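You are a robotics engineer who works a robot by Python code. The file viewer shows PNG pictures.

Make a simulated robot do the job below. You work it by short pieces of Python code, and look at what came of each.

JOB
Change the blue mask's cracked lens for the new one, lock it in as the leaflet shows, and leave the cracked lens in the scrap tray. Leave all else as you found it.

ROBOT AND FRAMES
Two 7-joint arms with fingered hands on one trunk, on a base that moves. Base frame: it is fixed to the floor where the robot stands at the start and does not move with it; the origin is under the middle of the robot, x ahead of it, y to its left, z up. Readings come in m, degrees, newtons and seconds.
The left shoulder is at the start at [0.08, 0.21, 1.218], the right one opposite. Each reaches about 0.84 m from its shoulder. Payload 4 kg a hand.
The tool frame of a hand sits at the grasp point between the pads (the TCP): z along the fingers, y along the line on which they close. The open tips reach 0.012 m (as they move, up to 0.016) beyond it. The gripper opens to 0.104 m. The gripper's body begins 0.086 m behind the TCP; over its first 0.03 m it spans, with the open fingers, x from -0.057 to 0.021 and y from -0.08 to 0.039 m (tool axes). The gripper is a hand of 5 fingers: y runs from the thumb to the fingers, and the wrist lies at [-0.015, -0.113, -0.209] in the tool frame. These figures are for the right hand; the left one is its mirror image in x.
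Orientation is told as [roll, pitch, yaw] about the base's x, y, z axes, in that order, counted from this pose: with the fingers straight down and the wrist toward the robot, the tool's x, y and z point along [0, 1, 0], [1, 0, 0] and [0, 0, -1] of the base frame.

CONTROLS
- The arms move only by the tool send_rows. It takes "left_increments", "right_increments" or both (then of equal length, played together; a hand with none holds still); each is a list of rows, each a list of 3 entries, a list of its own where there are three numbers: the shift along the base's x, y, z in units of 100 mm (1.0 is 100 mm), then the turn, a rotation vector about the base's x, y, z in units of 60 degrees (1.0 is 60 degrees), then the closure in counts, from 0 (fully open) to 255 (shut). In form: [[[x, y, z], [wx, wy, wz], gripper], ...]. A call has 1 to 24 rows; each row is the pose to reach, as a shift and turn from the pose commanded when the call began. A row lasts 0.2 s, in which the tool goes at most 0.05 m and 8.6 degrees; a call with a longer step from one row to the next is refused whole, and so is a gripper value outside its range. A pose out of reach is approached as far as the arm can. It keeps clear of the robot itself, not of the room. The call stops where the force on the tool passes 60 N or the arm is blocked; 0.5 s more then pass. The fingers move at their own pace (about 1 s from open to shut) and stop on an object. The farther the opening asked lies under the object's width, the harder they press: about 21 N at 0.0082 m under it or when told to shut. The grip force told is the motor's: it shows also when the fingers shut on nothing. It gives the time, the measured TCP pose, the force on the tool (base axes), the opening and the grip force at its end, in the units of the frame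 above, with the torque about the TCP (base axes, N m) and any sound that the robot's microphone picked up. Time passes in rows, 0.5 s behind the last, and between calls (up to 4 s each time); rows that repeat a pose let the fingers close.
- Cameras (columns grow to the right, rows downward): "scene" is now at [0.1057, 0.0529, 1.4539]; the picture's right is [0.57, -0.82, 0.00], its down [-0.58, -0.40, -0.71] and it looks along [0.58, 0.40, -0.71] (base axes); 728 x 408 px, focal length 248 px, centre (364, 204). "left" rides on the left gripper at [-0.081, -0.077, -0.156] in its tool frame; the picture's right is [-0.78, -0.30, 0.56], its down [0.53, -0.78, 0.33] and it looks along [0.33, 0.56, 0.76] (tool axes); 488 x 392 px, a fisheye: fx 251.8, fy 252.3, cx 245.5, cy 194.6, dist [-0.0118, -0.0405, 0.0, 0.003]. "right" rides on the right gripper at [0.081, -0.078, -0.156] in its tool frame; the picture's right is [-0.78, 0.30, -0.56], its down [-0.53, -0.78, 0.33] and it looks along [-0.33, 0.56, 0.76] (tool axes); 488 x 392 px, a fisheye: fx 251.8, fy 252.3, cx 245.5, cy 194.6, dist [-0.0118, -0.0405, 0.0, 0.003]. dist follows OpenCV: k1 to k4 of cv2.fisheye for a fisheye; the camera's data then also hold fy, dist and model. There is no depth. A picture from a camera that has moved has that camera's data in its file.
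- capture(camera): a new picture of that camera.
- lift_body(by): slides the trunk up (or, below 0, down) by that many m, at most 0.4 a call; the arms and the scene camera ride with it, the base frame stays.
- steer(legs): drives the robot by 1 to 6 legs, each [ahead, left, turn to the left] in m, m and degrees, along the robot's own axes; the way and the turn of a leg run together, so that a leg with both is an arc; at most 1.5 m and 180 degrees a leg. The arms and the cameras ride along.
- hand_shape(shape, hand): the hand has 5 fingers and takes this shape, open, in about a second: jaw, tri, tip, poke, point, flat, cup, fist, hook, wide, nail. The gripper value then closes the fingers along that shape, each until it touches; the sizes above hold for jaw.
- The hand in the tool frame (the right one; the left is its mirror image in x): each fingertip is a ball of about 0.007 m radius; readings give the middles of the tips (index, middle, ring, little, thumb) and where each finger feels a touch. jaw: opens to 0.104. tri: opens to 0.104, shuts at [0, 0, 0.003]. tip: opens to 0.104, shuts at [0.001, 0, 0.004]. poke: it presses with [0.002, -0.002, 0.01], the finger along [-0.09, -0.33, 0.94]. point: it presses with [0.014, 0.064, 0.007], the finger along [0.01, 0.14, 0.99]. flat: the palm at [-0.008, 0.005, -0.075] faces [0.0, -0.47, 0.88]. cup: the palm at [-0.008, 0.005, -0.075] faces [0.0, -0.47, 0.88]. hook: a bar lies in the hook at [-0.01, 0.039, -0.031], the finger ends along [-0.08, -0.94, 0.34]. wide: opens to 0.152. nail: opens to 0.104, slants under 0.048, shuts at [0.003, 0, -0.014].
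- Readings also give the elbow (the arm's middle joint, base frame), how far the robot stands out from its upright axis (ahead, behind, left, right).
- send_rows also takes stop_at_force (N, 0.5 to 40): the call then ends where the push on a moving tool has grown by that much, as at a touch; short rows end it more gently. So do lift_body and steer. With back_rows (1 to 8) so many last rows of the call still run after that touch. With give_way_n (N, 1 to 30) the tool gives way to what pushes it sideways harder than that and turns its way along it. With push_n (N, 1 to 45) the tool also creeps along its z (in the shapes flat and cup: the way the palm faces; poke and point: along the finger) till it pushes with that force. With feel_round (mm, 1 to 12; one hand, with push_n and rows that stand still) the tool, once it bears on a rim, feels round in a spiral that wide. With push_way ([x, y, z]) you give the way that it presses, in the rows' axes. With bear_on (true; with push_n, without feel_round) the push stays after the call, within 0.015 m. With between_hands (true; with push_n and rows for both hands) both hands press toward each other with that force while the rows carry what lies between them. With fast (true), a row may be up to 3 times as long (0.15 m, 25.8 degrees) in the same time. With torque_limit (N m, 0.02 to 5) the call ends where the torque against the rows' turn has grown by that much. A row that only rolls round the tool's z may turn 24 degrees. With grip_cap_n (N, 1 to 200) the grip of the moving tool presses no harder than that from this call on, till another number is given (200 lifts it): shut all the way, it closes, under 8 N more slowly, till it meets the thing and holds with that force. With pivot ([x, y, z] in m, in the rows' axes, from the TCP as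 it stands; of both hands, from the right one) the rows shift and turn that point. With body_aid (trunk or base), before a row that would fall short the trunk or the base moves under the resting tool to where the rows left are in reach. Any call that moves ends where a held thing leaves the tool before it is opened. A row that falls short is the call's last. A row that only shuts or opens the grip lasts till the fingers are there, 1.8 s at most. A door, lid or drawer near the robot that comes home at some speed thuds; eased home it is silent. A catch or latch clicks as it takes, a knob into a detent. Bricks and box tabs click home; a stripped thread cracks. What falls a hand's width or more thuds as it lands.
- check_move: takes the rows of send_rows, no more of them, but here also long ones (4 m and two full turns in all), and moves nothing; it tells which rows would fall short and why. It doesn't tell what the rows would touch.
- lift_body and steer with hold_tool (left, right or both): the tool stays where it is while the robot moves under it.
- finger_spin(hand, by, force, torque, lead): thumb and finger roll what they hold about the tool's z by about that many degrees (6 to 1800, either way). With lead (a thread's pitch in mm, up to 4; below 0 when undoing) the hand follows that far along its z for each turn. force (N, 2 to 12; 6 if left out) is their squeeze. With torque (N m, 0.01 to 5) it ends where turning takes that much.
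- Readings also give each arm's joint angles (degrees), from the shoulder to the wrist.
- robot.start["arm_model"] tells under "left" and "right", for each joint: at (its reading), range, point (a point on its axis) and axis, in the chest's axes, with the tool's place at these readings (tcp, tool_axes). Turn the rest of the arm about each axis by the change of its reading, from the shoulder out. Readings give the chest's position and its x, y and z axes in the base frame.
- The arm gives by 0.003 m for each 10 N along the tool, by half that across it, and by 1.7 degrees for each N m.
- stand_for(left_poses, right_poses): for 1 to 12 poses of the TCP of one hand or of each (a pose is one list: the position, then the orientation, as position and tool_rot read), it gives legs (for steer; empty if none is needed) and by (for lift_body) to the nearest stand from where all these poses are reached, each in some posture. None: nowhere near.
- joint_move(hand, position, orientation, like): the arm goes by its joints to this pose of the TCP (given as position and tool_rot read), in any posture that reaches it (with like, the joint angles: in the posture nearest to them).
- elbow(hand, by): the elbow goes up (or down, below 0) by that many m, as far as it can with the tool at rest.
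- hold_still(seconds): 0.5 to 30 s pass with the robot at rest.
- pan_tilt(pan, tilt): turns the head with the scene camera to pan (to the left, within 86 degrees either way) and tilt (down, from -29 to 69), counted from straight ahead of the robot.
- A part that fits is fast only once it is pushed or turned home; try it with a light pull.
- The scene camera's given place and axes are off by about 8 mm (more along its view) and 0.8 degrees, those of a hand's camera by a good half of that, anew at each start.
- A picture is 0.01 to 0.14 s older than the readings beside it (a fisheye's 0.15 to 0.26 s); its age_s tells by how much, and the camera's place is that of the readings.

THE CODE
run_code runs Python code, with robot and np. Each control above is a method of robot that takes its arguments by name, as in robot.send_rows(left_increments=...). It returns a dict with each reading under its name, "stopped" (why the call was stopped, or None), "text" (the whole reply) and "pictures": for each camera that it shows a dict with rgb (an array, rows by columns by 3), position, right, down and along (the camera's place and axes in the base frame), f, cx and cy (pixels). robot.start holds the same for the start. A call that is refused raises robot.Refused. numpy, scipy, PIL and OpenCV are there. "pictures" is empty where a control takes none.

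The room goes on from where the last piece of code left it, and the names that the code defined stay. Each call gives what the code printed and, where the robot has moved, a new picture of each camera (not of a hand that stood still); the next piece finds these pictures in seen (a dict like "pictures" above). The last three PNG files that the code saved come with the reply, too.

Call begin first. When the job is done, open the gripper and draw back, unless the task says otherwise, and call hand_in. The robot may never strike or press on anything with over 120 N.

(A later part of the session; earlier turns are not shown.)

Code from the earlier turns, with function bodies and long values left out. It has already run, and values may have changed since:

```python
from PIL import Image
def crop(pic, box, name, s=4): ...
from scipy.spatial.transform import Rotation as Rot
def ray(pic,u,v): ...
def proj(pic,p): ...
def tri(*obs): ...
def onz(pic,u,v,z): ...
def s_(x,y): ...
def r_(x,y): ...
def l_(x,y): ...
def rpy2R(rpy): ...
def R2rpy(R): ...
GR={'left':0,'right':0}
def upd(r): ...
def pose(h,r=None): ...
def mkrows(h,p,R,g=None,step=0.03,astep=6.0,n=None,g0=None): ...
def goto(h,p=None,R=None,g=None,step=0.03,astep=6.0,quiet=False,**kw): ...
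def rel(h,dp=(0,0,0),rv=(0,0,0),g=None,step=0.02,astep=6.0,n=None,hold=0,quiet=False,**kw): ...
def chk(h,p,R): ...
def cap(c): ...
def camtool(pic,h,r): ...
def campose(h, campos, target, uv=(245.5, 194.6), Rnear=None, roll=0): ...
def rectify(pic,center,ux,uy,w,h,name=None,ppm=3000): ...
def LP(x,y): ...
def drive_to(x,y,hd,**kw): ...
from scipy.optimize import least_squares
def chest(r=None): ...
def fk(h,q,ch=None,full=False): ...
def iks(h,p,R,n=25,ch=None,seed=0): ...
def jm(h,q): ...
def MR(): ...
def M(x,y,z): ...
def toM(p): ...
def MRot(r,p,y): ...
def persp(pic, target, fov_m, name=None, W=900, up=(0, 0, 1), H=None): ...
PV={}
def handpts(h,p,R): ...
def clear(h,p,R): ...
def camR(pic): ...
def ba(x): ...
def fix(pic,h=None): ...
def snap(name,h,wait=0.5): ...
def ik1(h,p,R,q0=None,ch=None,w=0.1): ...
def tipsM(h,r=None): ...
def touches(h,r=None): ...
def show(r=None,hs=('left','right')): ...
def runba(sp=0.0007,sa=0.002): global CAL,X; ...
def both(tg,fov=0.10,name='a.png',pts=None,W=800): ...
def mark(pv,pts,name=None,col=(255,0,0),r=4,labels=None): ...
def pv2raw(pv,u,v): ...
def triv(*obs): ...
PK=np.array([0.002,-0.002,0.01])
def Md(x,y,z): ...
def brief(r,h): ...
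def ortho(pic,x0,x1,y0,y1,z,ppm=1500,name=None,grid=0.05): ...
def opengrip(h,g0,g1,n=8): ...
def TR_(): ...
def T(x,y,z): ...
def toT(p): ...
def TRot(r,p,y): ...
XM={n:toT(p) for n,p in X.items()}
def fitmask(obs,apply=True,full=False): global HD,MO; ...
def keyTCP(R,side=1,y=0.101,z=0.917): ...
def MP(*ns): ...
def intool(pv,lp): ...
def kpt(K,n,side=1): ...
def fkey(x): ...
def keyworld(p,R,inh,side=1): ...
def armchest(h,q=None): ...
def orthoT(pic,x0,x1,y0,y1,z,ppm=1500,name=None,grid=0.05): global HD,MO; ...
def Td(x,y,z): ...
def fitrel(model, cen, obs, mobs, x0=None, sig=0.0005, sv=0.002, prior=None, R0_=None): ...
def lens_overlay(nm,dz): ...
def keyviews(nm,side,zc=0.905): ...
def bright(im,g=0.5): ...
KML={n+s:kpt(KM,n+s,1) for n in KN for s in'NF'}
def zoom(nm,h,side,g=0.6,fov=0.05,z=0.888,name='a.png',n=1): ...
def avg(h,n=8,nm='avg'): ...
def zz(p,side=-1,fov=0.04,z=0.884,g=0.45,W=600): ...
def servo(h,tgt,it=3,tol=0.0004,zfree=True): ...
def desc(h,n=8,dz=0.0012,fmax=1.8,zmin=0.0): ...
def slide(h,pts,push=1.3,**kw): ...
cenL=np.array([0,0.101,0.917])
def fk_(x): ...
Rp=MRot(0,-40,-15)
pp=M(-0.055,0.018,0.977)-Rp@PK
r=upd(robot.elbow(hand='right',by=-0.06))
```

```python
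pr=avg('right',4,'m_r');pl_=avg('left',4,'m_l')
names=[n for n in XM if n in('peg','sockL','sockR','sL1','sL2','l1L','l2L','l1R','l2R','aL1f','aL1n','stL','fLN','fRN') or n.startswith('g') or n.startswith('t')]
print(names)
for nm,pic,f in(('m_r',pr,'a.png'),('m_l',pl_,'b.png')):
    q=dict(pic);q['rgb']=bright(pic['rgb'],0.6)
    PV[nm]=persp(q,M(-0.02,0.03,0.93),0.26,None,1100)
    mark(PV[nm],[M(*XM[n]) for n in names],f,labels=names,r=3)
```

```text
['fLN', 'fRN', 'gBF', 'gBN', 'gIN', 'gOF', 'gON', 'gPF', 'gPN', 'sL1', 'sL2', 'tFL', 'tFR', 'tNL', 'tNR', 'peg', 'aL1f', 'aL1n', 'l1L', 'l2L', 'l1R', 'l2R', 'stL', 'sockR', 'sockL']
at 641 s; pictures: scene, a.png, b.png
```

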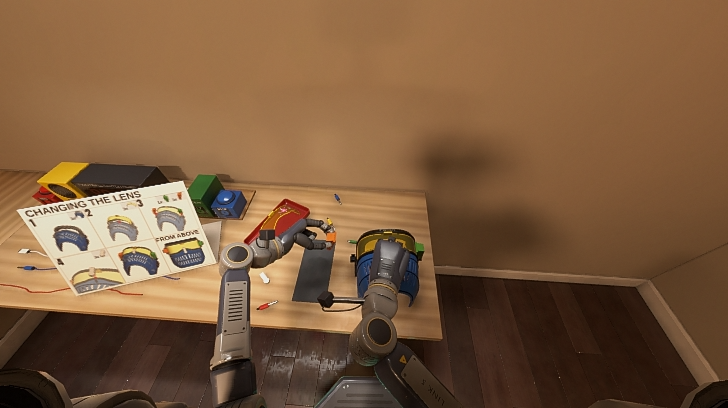

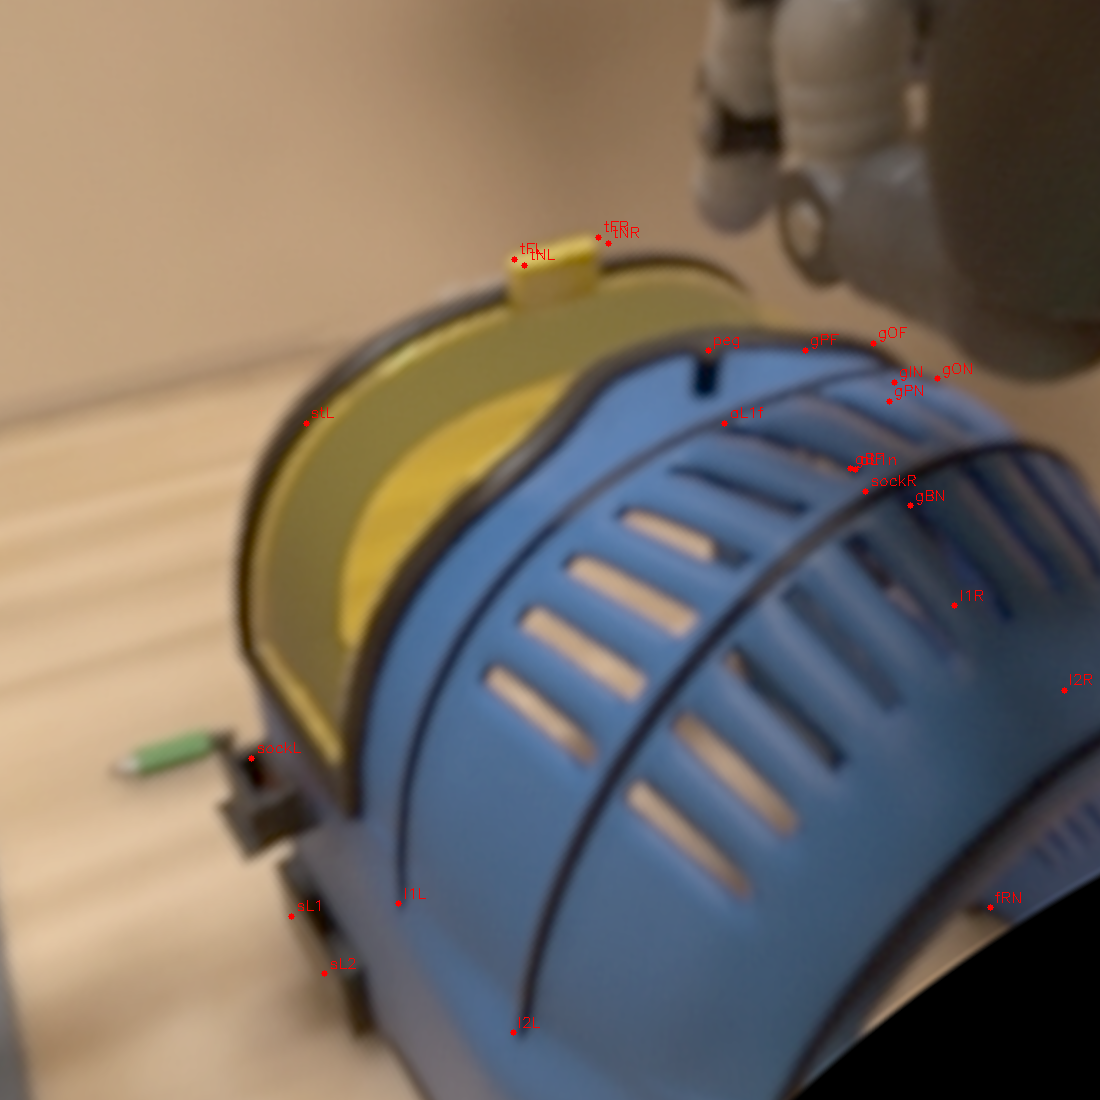

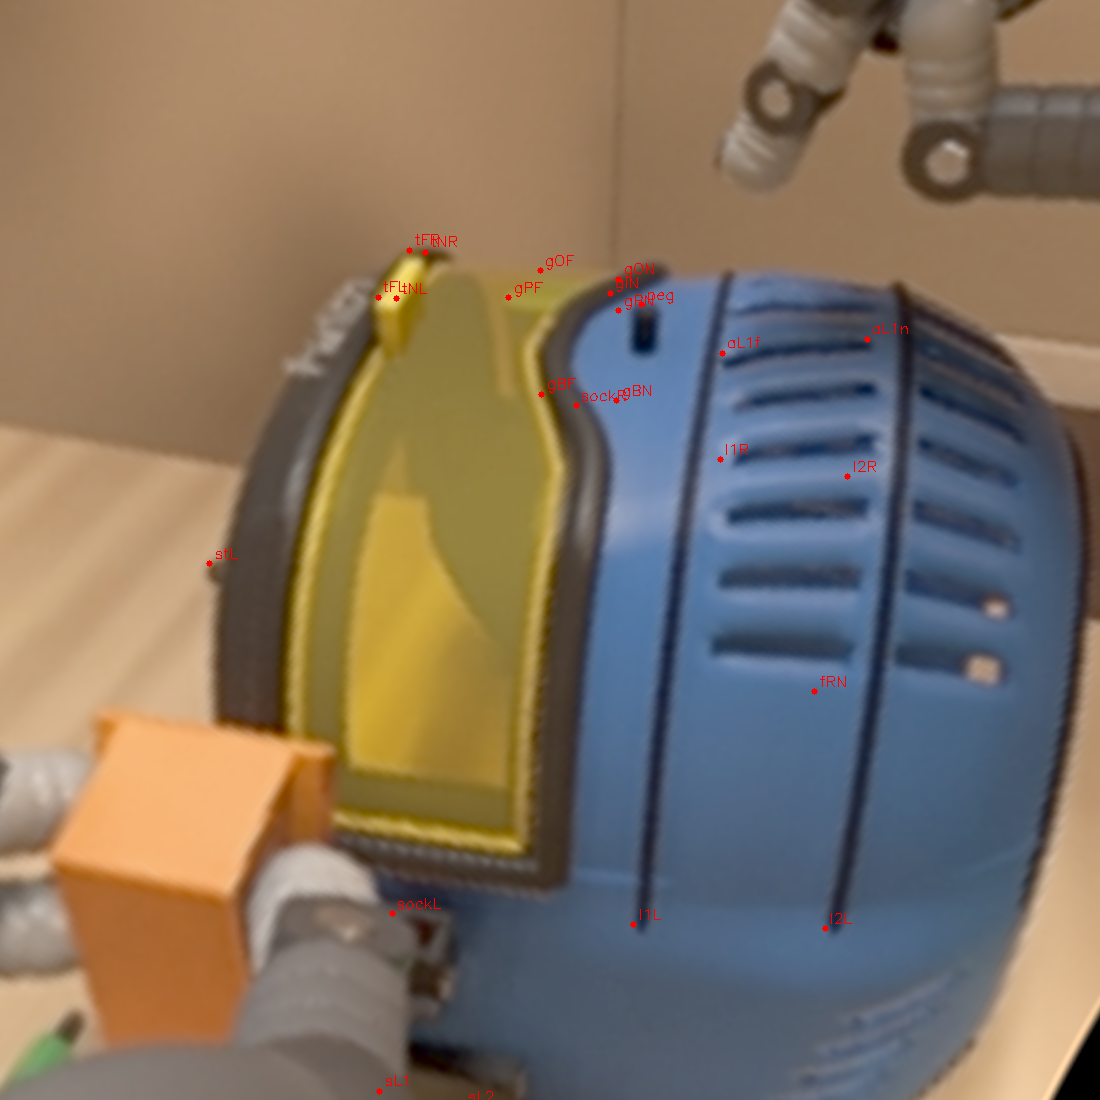

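```python
r=goto('right',pp+[0,0,0.008],Rp,step=0.01,quiet=True,stop_at_force=3);brief(r,'right')
r=desc('right',12,dz=0.0015,fmax=1.5)
r=upd(robot.send_rows(right_increments=[[[0,0,0],[0,0,0],0]]*8,push_n=8,push_way=[0,0,-1],bear_on=True));show(r);print(armchest('right'))
pB=avg('right',8,'bareL');b=zz(pB,side=1);Image.fromarray(b['rgb']).save('a.png');print(toM(pB['position']))
```

```text
M [-0.0605  0.0176  0.9944] F [ 0.1 -0.4  0.8] T [-0.   -0.01  0.01] open 0.0001 gf 0.1 | other [0.0007 0.1725 0.978 ] [-0.1 -0.7  0.1]  
M [-0.0606  0.0182  0.9926] F [ 0.   0.2 -0.2] T [0.04 0.02 0.01] open 0.0001 gf 0.0 | other [0.0007 0.1724 0.978 ] [ 0.4  0.1 -0.3]  
M [-0.06    0.018   0.9915] F [-0.1  0.2 -0.4] T [-0.01  0.01  0.01] open 0.0001 gf 0.0 | other [0.0007 0.1724 0.978 ] [ 0.   0.1 -0.4]  
M [-0.0605  0.017   0.9897] F [ 0.1  0.2 -0.3] T [ 0.03 -0.02 -0.01] open 0.0001 gf 0.2 | other [0.0007 0.1724 0.978 ] [-0.2 -0.  -0. ]  
M [-0.0614  0.0171  0.9882] F [-0.2  0.1 -0.1] T [0.01 0.03 0.02] open 0.0001 gf 0.1 | other [0.0007 0.1724 0.978 ] [-0.   0.5 -0.1]  
M [-0.0612  0.0186  0.9865] F [0.5 0.5 0.1] T [ 0.02  0.   -0.02] open 0.0001 gf 0.1 | other [0.0007 0.1724 0.978 ] [-0.4 -0.2 -0. ]  
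M [-0.0605  0.0183  0.9857] F [ 0.3 -0.2  0.4] T [-0.02 -0.02 -0.04] open 0.0001 gf 0.0 | other [0.0006 0.1725 0.978 ] [ 0.1 -0.  -0.7]  
M [-0.0601  0.0187  0.9839] F [-0.2  0.3  1.2] T [-0.02 -0.01  0.01] open 0.0001 gf 0.0 | other [0.0006 0.1724 0.978 ] [ 0.1  0.1 -0.6]  
M [-0.0605  0.0174  0.983 ] F [-0.  -0.2  2.7] T [-0.01 -0.03 -0.01] open 0.0001 gf 0.2 | other [0.0004 0.1725 0.9781] [-0.2  0.3 -0.1]  
t 650.8 stopped: None
  left M [0.0006 0.1726 0.9781] [-60.1, -0.1, 0.1] F [-0.2 -0.5 -0.1] T [-0.03 -0.02 -0.03] open 0.0244 gf 10.1 J [9, 6, 8, 85, 63, -67, -7]
    touch {'I': ([-0.0089, 0.0157, 0.0049], [0.0163, 0.164, 0.9834]), 'M': ([0.0101, 0.0146, 0.0031], [0.0152, 0.175, 0.9678]), 'T': ([-0.0015, -0.0108, 0.0024], [-0.0102, 0.1698, 0.9782])}
  right M [-0.0611  0.0177  0.9827] [0.0, -40.3, -15.4] F [-0.3  0.1  7.2] T [-0.01  0.   -0.02] open 0.0001 gf 0.1 J [6, -11, -52, 96, -84, -60, 83]
    touch {'I': ([0.0013, -0.0023, 0.0063], [-0.0586, 0.0183, 0.9764])}
   + left_mean force [0.02, 0.04, -0.33]
   + right_mean force [0.23, 0.1, 7.04]
   + right_still pressing with 8
('elbow', [0.007, -0.22, -0.292], 'wrist', [0.22, -0.009, -0.275])
[-0.1911  0.1414  1.0488]
at 652 s; pictures: scene, right, a.png
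```

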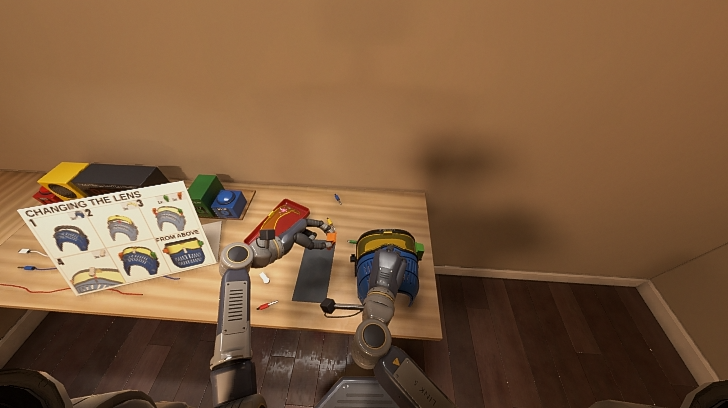

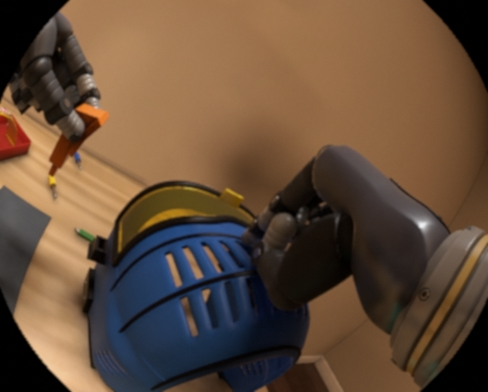

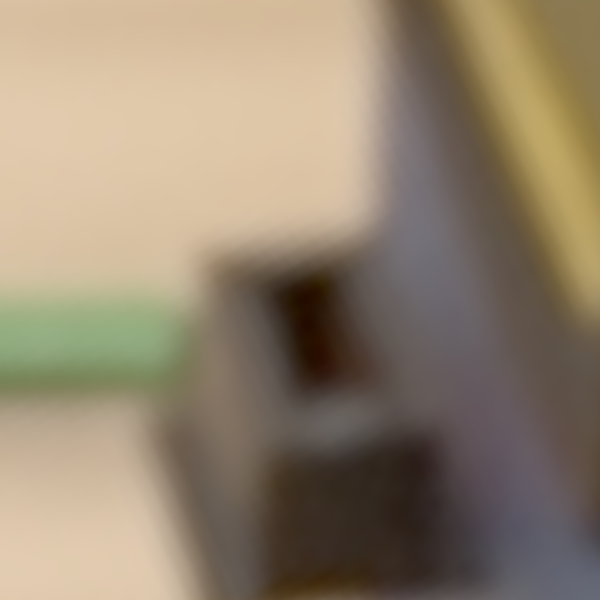

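```python
r=goto('left',M(0,0.125,0.962),MRot(-60,0,0),step=0.012,quiet=True)
r=goto('left',M(0,0.106,0.950),MRot(-60,0,0),step=0.006,quiet=True);show(r,('left',))
pr=avg('right',6,'o_r');pl_=avg('left',4,'o_l')
p,R=pose('left')
Rk0=R@(MR().T@MRot(-60,0,0)).T
def keypts(Rk,tk): return [tk+Rk@(KML[n]-cenL) for n in KML]
tk0=p+Rk0@(cenL-np.array([0,0.104,0.9195]))
for nm,pic,f in(('o_r',pr,'a.png'),('o_l',pl_,'b.png')):
    q=dict(pic);q['rgb']=bright(pic['rgb'],0.6)
    PV[nm]=persp(q,M(0,0.104,0.925),0.10,None,1000)
    mark(PV[nm],keypts(Rk0,tk0),f,labels=list(KML),r=3,col=(0,0,255))
```

```text
t 655.1 stopped: None
  left M [0.0009 0.1063 0.9494] [-59.6, 0.0, 0.0] F [-0.5  0.   0.8] T [ 0.02 -0.01 -0.01] open 0.0233 gf 10.0 J [1, 4, 2, 82, 63, -53, -6]
    touch {'I': ([-0.0081, 0.0145, 0.0049], [0.0154, 0.098, 0.9539]), 'M': ([0.0094, 0.0156, 0.0026], [0.0165, 0.1089, 0.94]), 'T': ([0.0001, -0.0109, 0.0033], [-0.01, 0.1035, 0.9476])}
   + right_still pressing with 8
at 657 s; pictures: scene, left, a.png, b.png
```

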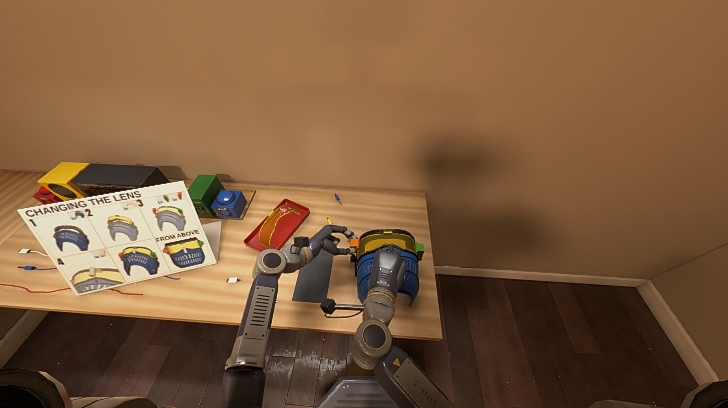

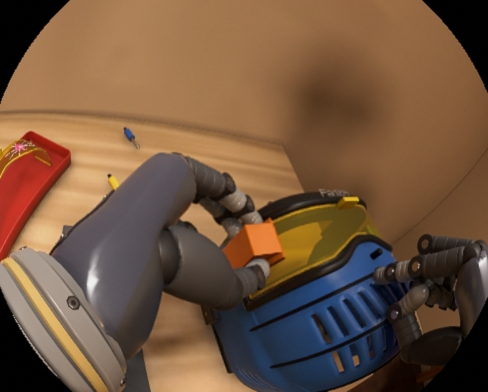

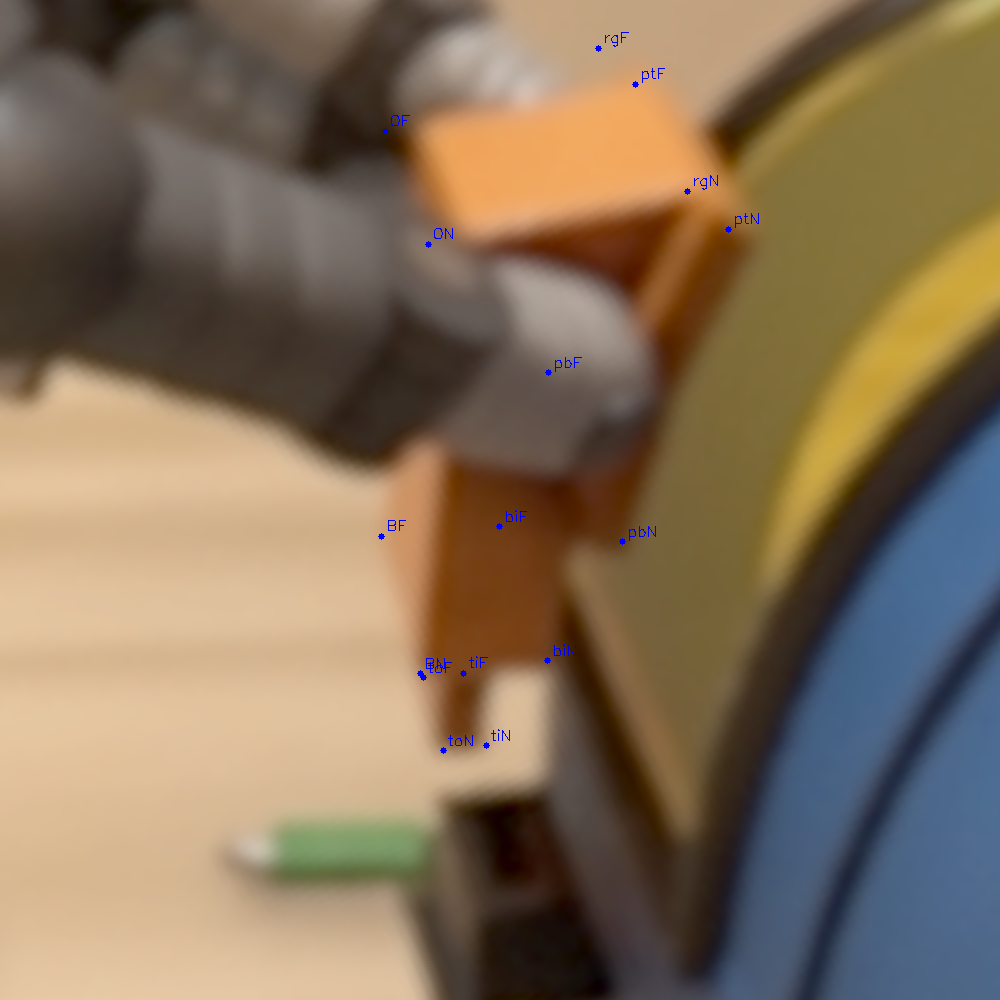

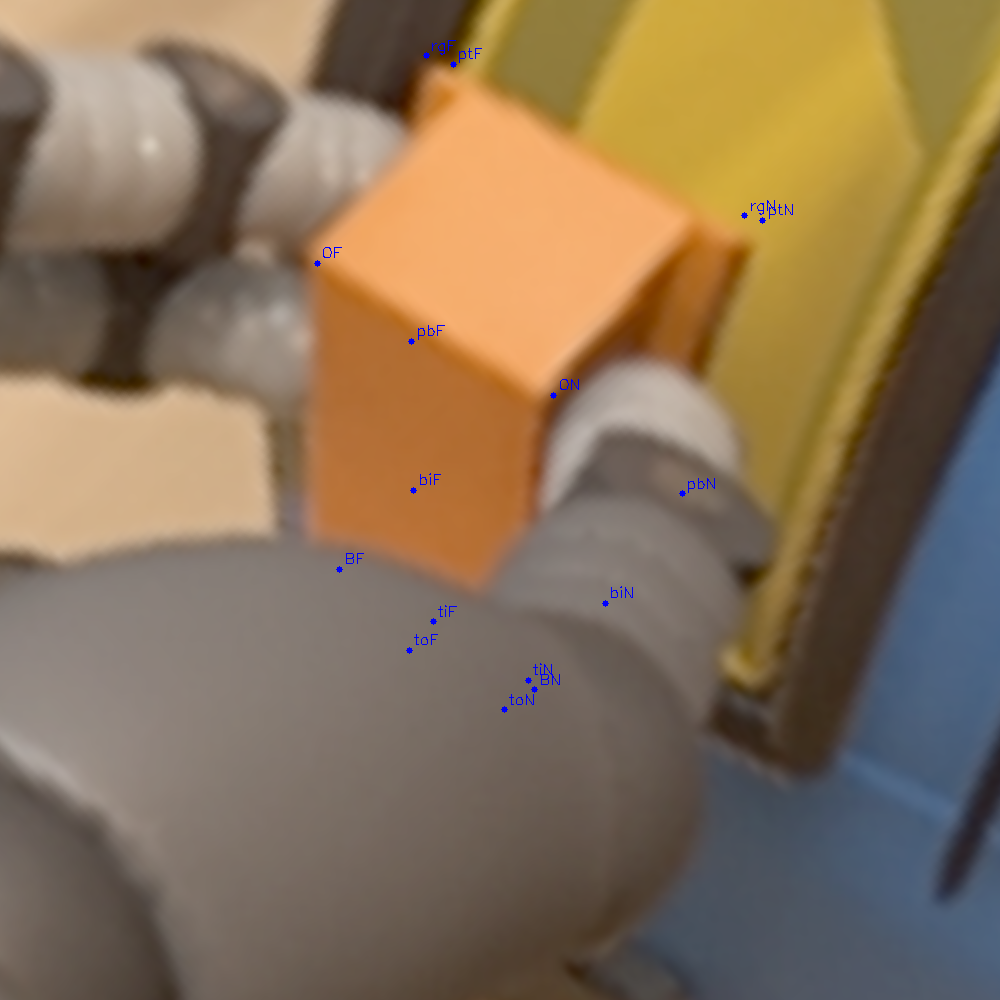

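```python
obs2={'o_r':{'OF':(410,125),'ON':(462,240),'rgN':(718,190),'ptN':(755,228),'pbN':(622,547),'BN':(424,672),'biN':(548,660),'toN':(440,752),'tiN':(482,747)},
      'o_l':{'OF':(310,250),'ON':(541,398),'rgN':(728,240),'ptN':(750,243),'rgF':(422,72),'ptF':(445,65)}}
lines={'o_l':[('OF','BF',(308,530)),('ON','BN',(528,520))],'o_r':[('OF','BF',(388,490))]}
def ff(x):
    Rk=Rot.from_rotvec(MR()@x[3:6]).as_matrix()@MR();t=tk0+MR()@x[:3];dv=x[6:].reshape(2,3);res=[dv.ravel()/0.0015]
    for i,v in enumerate(obs2):
        P_=lambda n:t+Rk@(KML[n]-cenL)+dv[i]
        for n,uv in obs2[v].items(): res.append((np.array(proj(PV[v],P_(n)))-uv)/5)
        for a_,b_,uv in lines[v]:
            A=np.array(proj(PV[v],P_(a_)));B=np.array(proj(PV[v],P_(b_)));d=(B-A)/np.linalg.norm(B-A)
            res.append([(d[0]*(uv[1]-A[1])-d[1]*(uv[0]-A[0]))/4])
    return np.concatenate(res)
s=least_squares(ff,np.zeros(12),x_scale=0.001,loss='soft_l1');sd=np.sqrt(np.diag(np.linalg.inv(s.jac.T@s.jac)))
print((s.x[:3]*1000).round(1),np.degrees(s.x[3:6]).round(1),np.degrees(sd[3:6]).round(1),(s.x[6:].reshape(2,3)@MR()*1000).round(1),np.abs(s.fun).max())
Rk=Rot.from_rotvec(MR()@s.x[3:6]).as_matrix()@MR();tk=tk0+MR()@s.x[:3]
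tong=np.mean([KML[n] for n in('tiN','tiF','toN','toF')],0)
print('tongue',toM(tk+Rk@(tong-cenL)),'as right cam sees',toM(tk+Rk@(tong-cenL)+s.x[6:9]))
print('hole centre by right cam',toM(onz(b,322,337,0.8835)) if True else '')
for i,(nm,f) in enumerate((('o_r','a.png'),('o_l','b.png'))):
    mark(PV[nm],keypts(Rk,tk+s.x[6+3*i:9+3*i]),f,labels=list(KML),r=3,col=(0,0,255))
```

```text
[ 0.2 -0.5 -0.5] [ 3.1 -0.2 -0.7] [0.4 0.7 0.6] [[-0.9 -1.4  0.8]
 [ 0.9  1.4 -0.8]] 3.151017845568549
tongue [0.0013 0.1107 0.8984] as right cam sees [0.0004 0.1093 0.8992]
hole centre by right cam [-0.0034  0.1032  0.8835]
at 657 s; pictures: a.png, b.png
```

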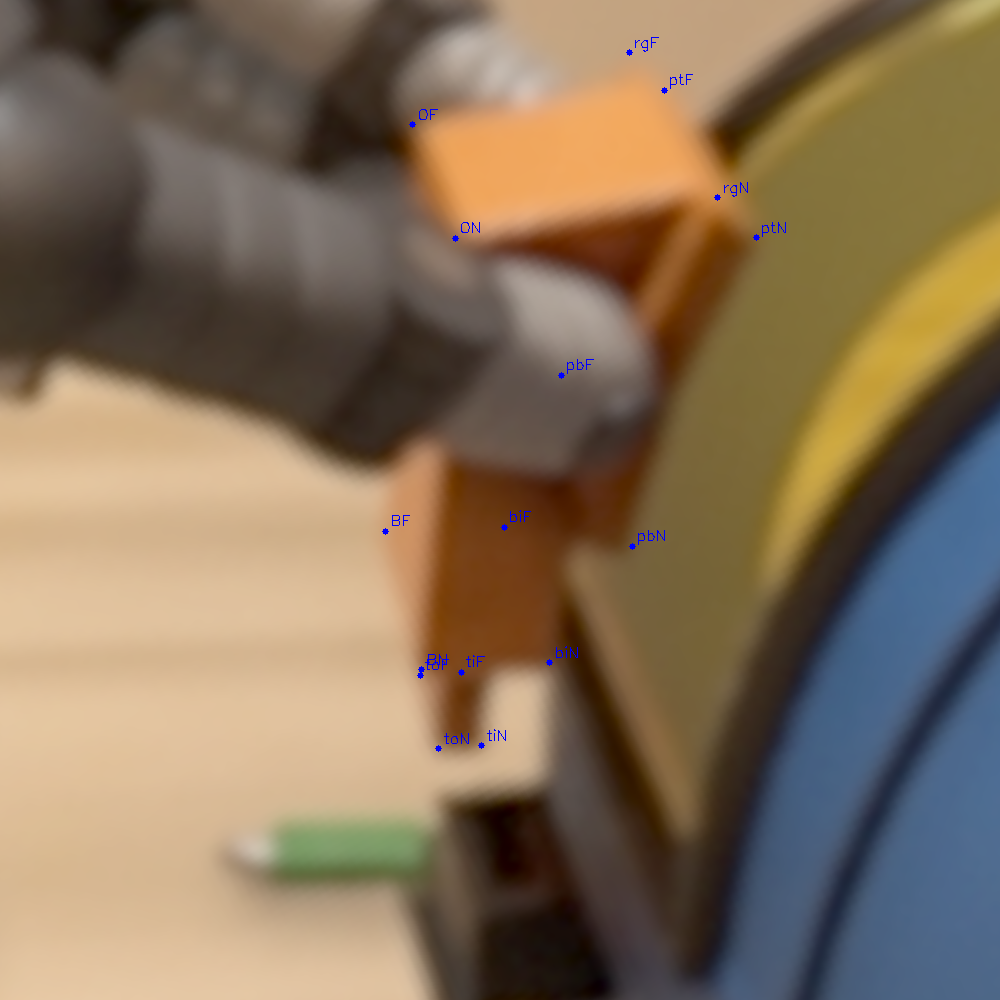

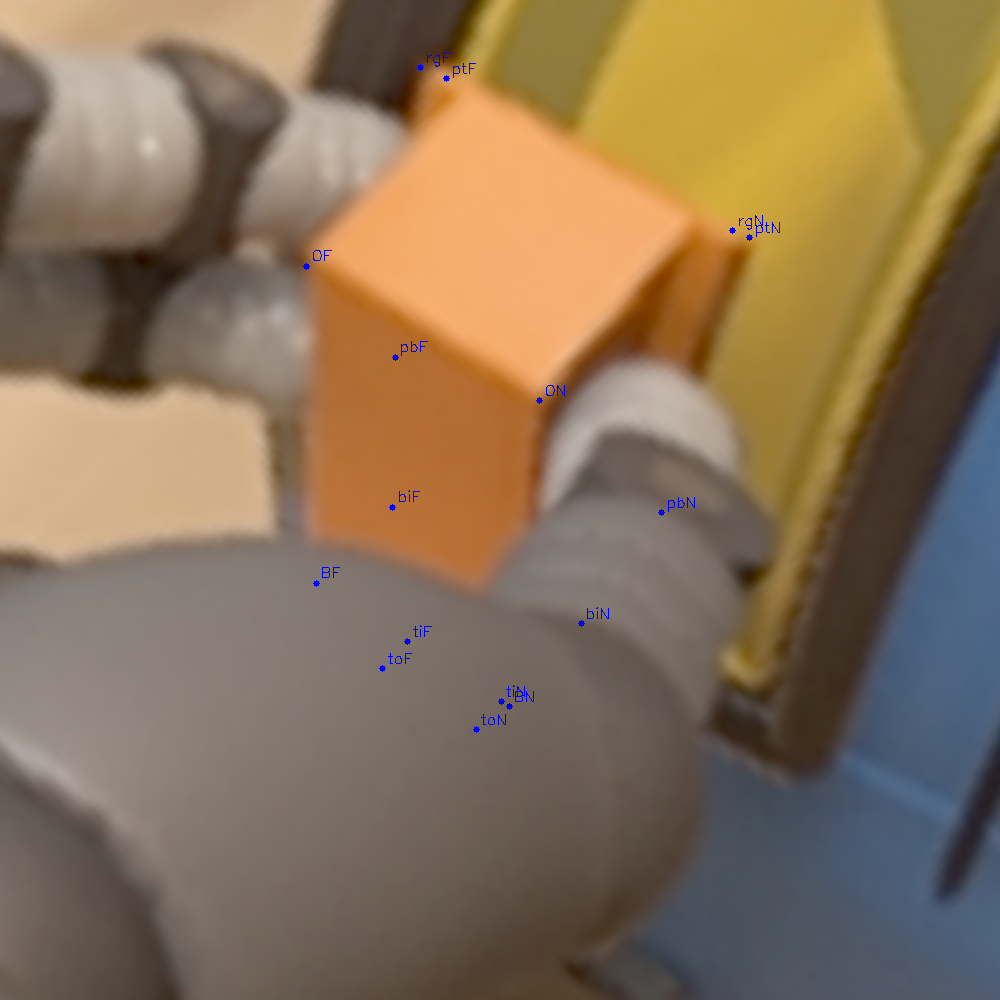

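```python
r=rel('left',Md(-0.003,-0.0024,-0.004),MR()@np.array([-4.0,0,0.7]),n=4,hold=2,quiet=True);brief(r,'left')
r=rel('left',(0,0,-0.007),n=4,hold=2,quiet=True);brief(r,'left')
pA=avg('right',6,'rimL');a=zz(pA,side=1,g=0.5);b=zz(pB,side=1,g=0.5)
Image.fromarray(np.hstack([a['rgb'],b['rgb']])).save('a.png')
```

```text
M [-0.0027  0.1039  0.9454] F [ 0.1  0.2 -0.3] T [ 0.02  0.   -0.01] open 0.0248 gf 10.2 | other [-0.0603  0.0168  0.9834] [2.  0.4 8.5]  
M [-0.0027  0.1036  0.938 ] F [0.1 0.2 0.2] T [ 0.02  0.   -0.01] open 0.0248 gf 10.1 | other [-0.0603  0.0167  0.9833] [ 1.8 -0.2  7.3]
at 662 s; pictures: scene, left, a.png
```

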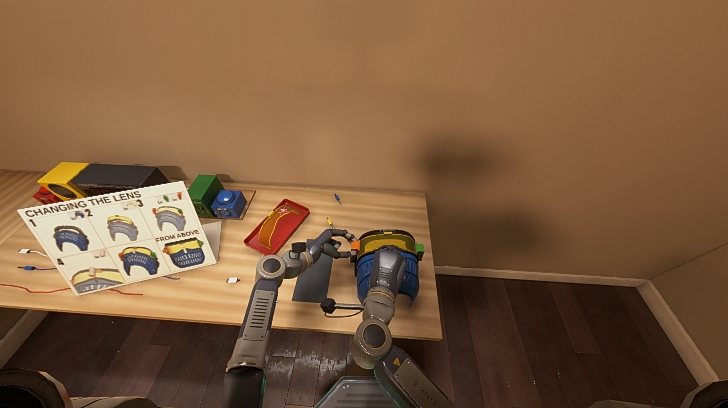

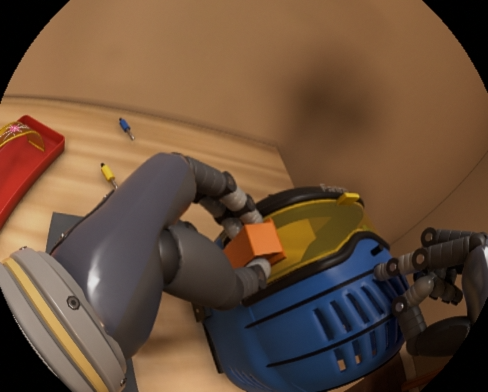

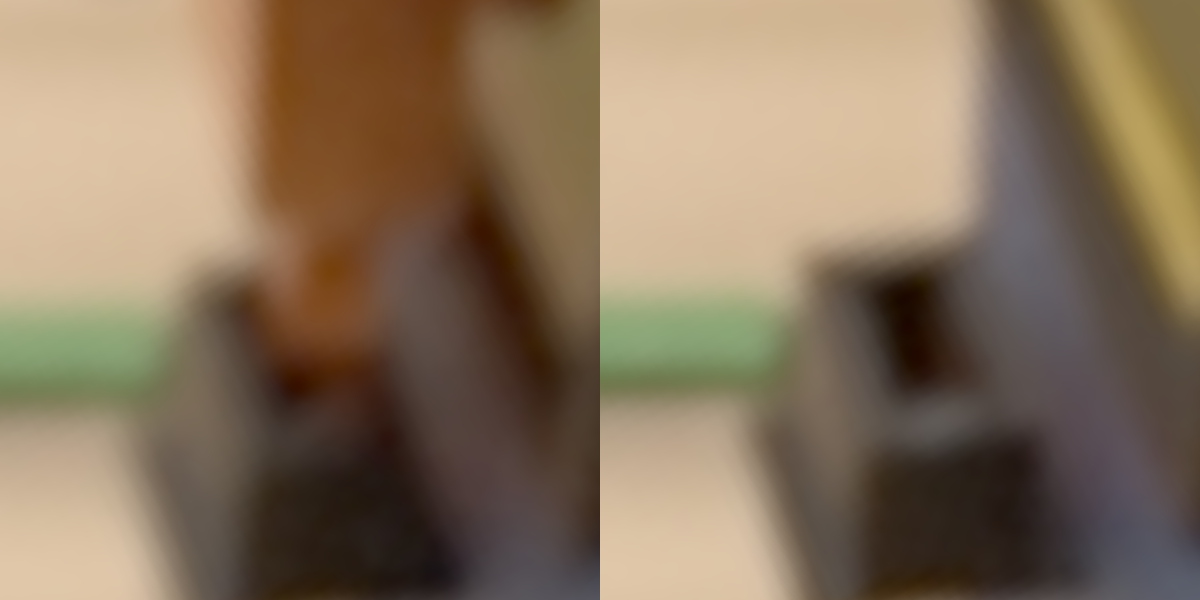

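```python
r=rel('left',Md(0.0007,0.0003,0),n=1,hold=1,quiet=True)
r=desc('left',9,fmax=1.2,zmin=0.929)
pA=avg('right',6,'rimL');a=zz(pA,side=1,g=0.5)
Image.fromarray(np.hstack([a['rgb'],b['rgb']])).save('a.png')
```

```text
M [-0.0011  0.1043  0.9375] F [ 0.2  0.3 -0.2] T [0.01 0.02 0.01] open 0.0253 gf 10.0 | other [-0.0582  0.0159  0.9847] [ 3.  -1.3  8.9]  
M [-0.001   0.1042  0.9359] F [ 0.1 -0.  -0.2] T [ 0.02  0.   -0.01] open 0.0253 gf 9.8 | other [-0.0582  0.016   0.9847] [ 3.  -1.4  8.1]  
M [-0.0011  0.1046  0.9361] F [-0.   0.   0.2] T [0.   0.   0.03] open 0.0253 gf 10.1 | other [-0.0582  0.016   0.9847] [ 3.3 -1.1  8.2]  
M [-0.0016  0.1046  0.9346] F [ 0.5 -0.7  1.9] T [ 0.01 -0.04 -0.03] open 0.0253 gf 9.8 | other [-0.058   0.016   0.9846] [ 4.1 -1.1  8.8]
at 666 s; pictures: scene, left, a.png
```

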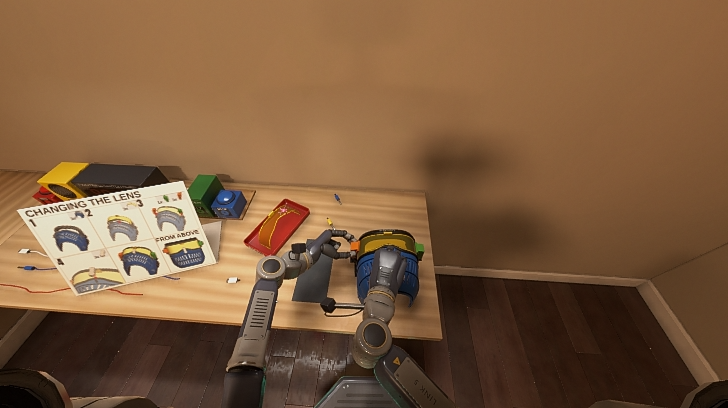

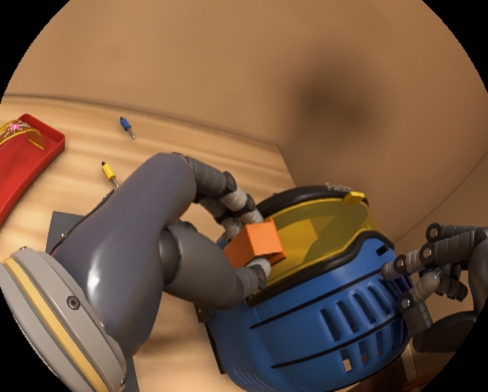

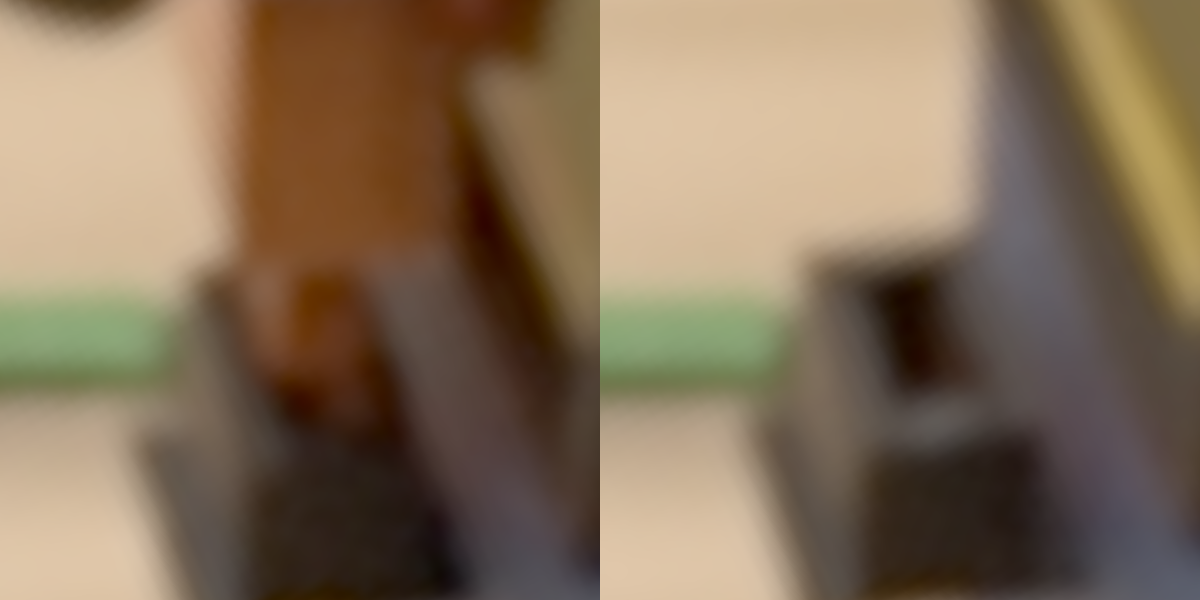

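```python
def search(h,moves,z0,push=1.3):
    for dx,dy in moves:
        n=8
        pts=[(dx*(i+1)/n*1e-3,dy*(i+1)/n*1e-3) for i in range(n)];pts+=[pts[-1]]*3
        r=slide(h,pts,push)
        if r[h+'_position'][2]<z0-0.002: print('IN');return True
    return False
ok=search('left',[(0,0),(0,-1.0),(0,-0.8),(1.2,0),(0,1.0),(0,1.0),(0,1.0)],0.9346)
pA=avg('right',6,'rimL');a=zz(pA,side=1,g=0.5)
Image.fromarray(np.hstack([a['rgb'],b['rgb']])).save('a.png')
```

```text
M [-0.0021  0.1046  0.9349] F [-0.  -0.1  1.3] T [-0.02  0.02  0.01] open 0.0231 gf 9.7 | other [-0.058   0.016   0.9846] [ 3.4 -0.9  8.3]  
M [-0.0019  0.1034  0.9359] F [0.  0.1 1. ] T [-0.03 -0.01 -0.04] open 0.0242 gf 9.9 | other [-0.0581  0.016   0.9846] [ 3.6 -0.9  8.4]  
M [-0.0033  0.1031  0.9356] F [0.2 0.2 1. ] T [ 0.03 -0.03  0.  ] open 0.0243 gf 10.0 | other [-0.0581  0.016   0.9846] [ 3.6 -0.9  8.2]  
M [-0.0006  0.104   0.9348] F [-0.2  0.   1.1] T [-0.01 -0.02 -0.02] open 0.0247 gf 10.0 | other [-0.058   0.016   0.9846] [ 3.4 -1.4  8.4]  
M [-0.001   0.1044  0.9349] F [-0.2 -0.2  1.5] T [-0.   -0.01  0.02] open 0.0247 gf 10.2 | other [-0.0581  0.016   0.9846] [ 3.5 -1.   8.5]  
M [-0.0021  0.1049  0.9345] F [ 0.3 -0.2  1.4] T [-0.06 -0.    0.04] open 0.0247 gf 10.2 | other [-0.0581  0.016   0.9846] [ 4.  -0.6  8.4]  
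M [-0.0014  0.1061  0.9355] F [-0.3 -0.1  1.2] T [-0.06 -0.01 -0.01] open 0.0254 gf 10.0 | other [-0.058   0.0161  0.9846] [ 3.7 -0.9  8.1]
at 684 s; pictures: scene, a.png
```

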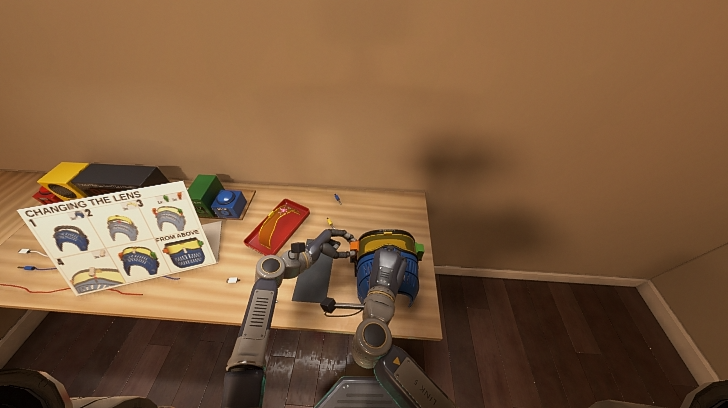

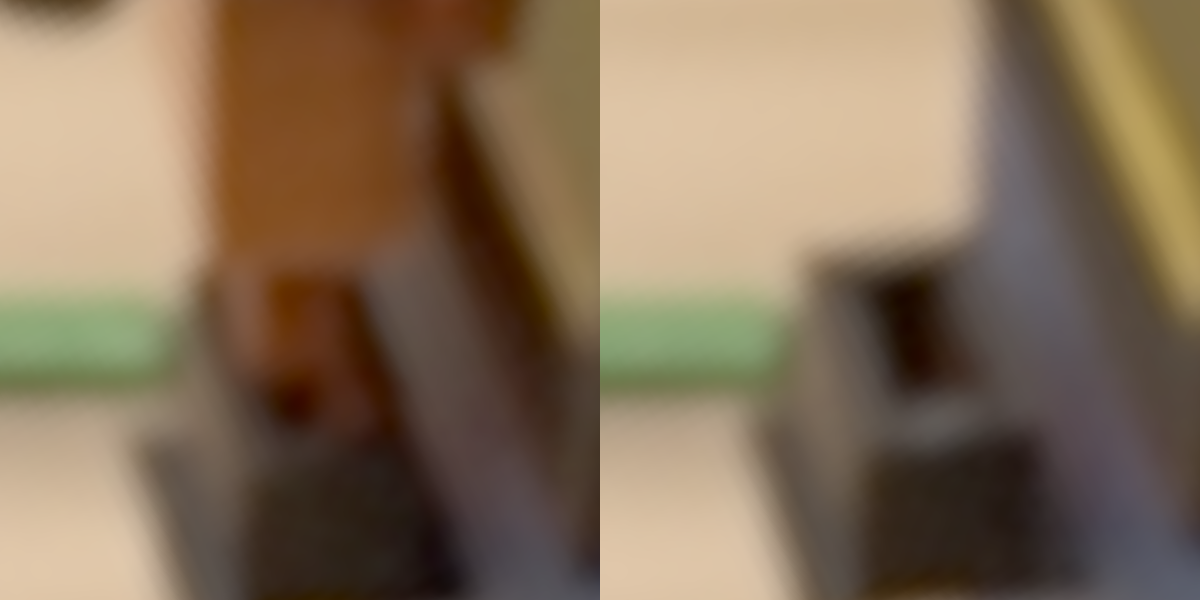

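```python
ok=search('left',[(-1.0,0),(-1.0,-0.5),(0,-1.0),(0,-1.0),(0,-0.8)],0.9346)
pA=avg('right',6,'rimL');a=zz(pA,side=1,g=0.5)
Image.fromarray(np.hstack([a['rgb'],b['rgb']])).save('a.png')
```

```text
M [-0.0027  0.1061  0.936 ] F [ 0.7 -0.4  1.8] T [-0.04 -0.01  0.  ] open 0.0245 gf 9.8 | other [-0.058   0.0161  0.9846] [ 3.7 -1.3  8.4]  
M [-0.004   0.1056  0.9353] F [ 0.1 -0.2  1.3] T [ 0.   -0.03 -0.03] open 0.0245 gf 10.6 | other [-0.0581  0.0162  0.9846] [ 3.7 -1.   8.2]  
M [-0.0033  0.1044  0.9351] F [0.  0.1 0.5] T [0.01 0.02 0.01] open 0.0246 gf 9.3 | other [-0.0583  0.0161  0.9847] [ 3.2 -1.   8.4]  
M [-0.003   0.1043  0.9349] F [-0.3  0.2  1. ] T [ 0.    0.01 -0.04] open 0.0246 gf 10.2 | other [-0.0581  0.0162  0.9846] [ 3.9 -0.9  8.2]  
M [-0.0029  0.1014  0.9346] F [-0.7  0.4  1.2] T [ 0.01 -0.    0.03] open 0.0246 gf 10.2 | other [-0.058   0.0161  0.9846] [ 4.  -1.1  8.3]
at 697 s; pictures: scene, left, a.png
```

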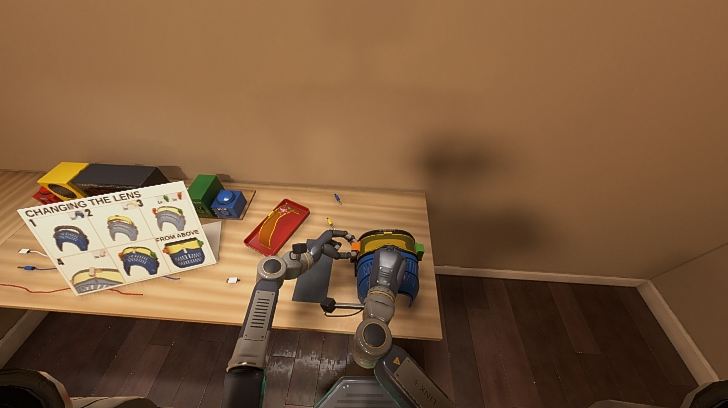

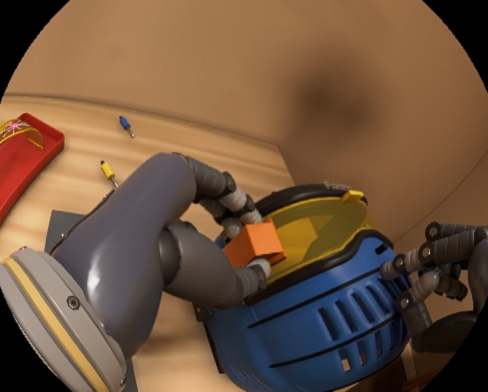

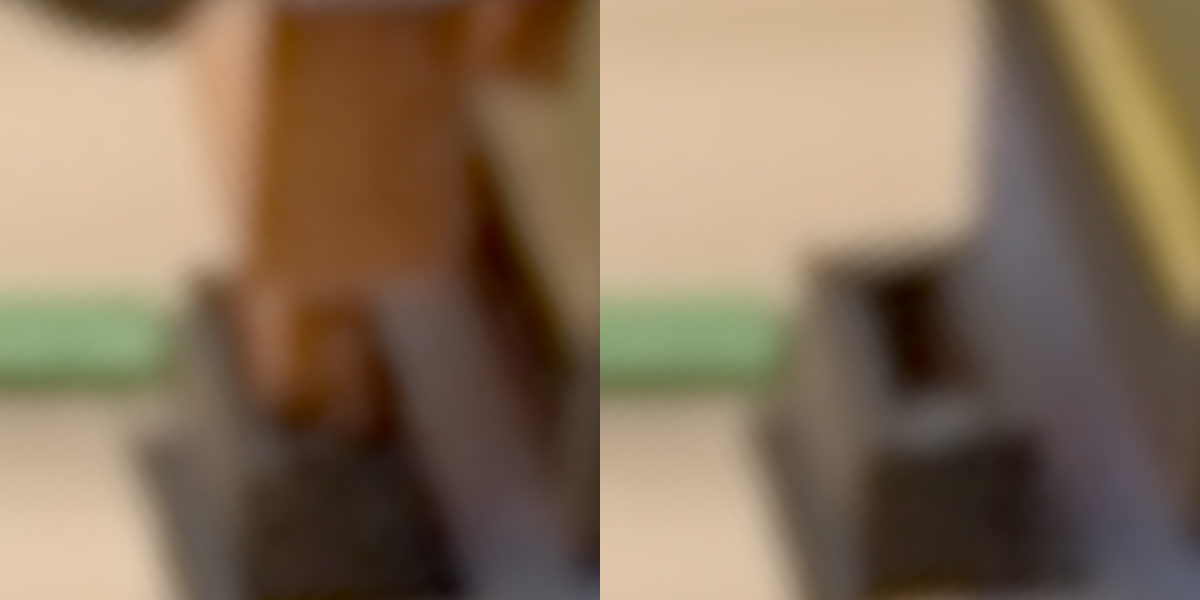

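```python
r=rel('left',(0,0,0.003),n=2,hold=2,quiet=True,grip_cap_n=15);brief(r,'left')
pA0=avg('right',4,'rimL');a0=zz(pA0,side=1,g=0.5)
r=rel('left',Md(0.0,0.0013,0),MR()@np.array([-3.0,0,0]),n=2,hold=2,quiet=True);brief(r,'left')
pA=avg('right',6,'rimL');a=zz(pA,side=1,g=0.5)
Image.fromarray(np.hstack([a0['rgb'],a['rgb']])).save('a.png')
```

```text
M [-0.0025  0.103   0.9373] F [ 0.5  0.1 -0.9] T [ 0.01 -0.    0.  ] open 0.0228 gf 15.0 | other [-0.0582  0.0162  0.9847] [ 2.8 -1.   8.1]  
M [-0.0034  0.1044  0.9361] F [-0.3 -0.3 -0.1] T [-0.03 -0.02  0.  ] open 0.0233 gf 14.9 | other [-0.0582  0.0162  0.9847] [ 3.  -1.3  8.4]
at 701 s; pictures: scene, a.png
```

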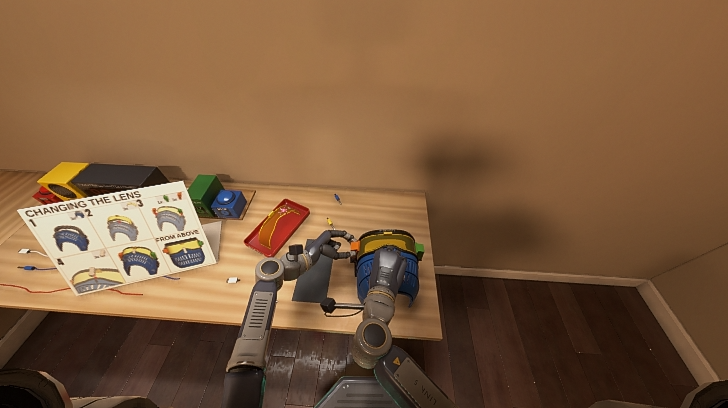

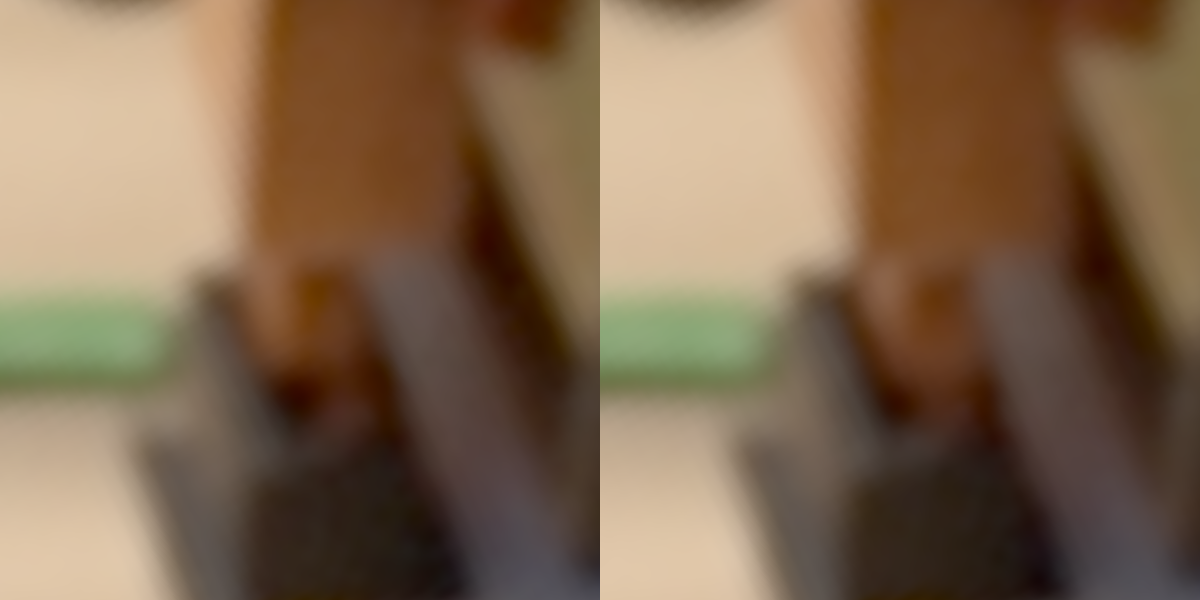

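```python
r=slide('left',[(0,0)]*8,1.5)
pA=avg('right',6,'rimL');a=zz(pA,side=1,g=0.5)
Image.fromarray(np.hstack([a['rgb'],b['rgb']])).save('a.png')
```

```text
M [-0.0037  0.1035  0.934 ] F [ 0.1 -0.1  0.8] T [-0.   -0.04  0.03] open 0.0239 gf 15.0 | other [-0.058   0.0162  0.9846] [ 3.4 -1.   8.4]
at 704 s; pictures: scene, a.png
```

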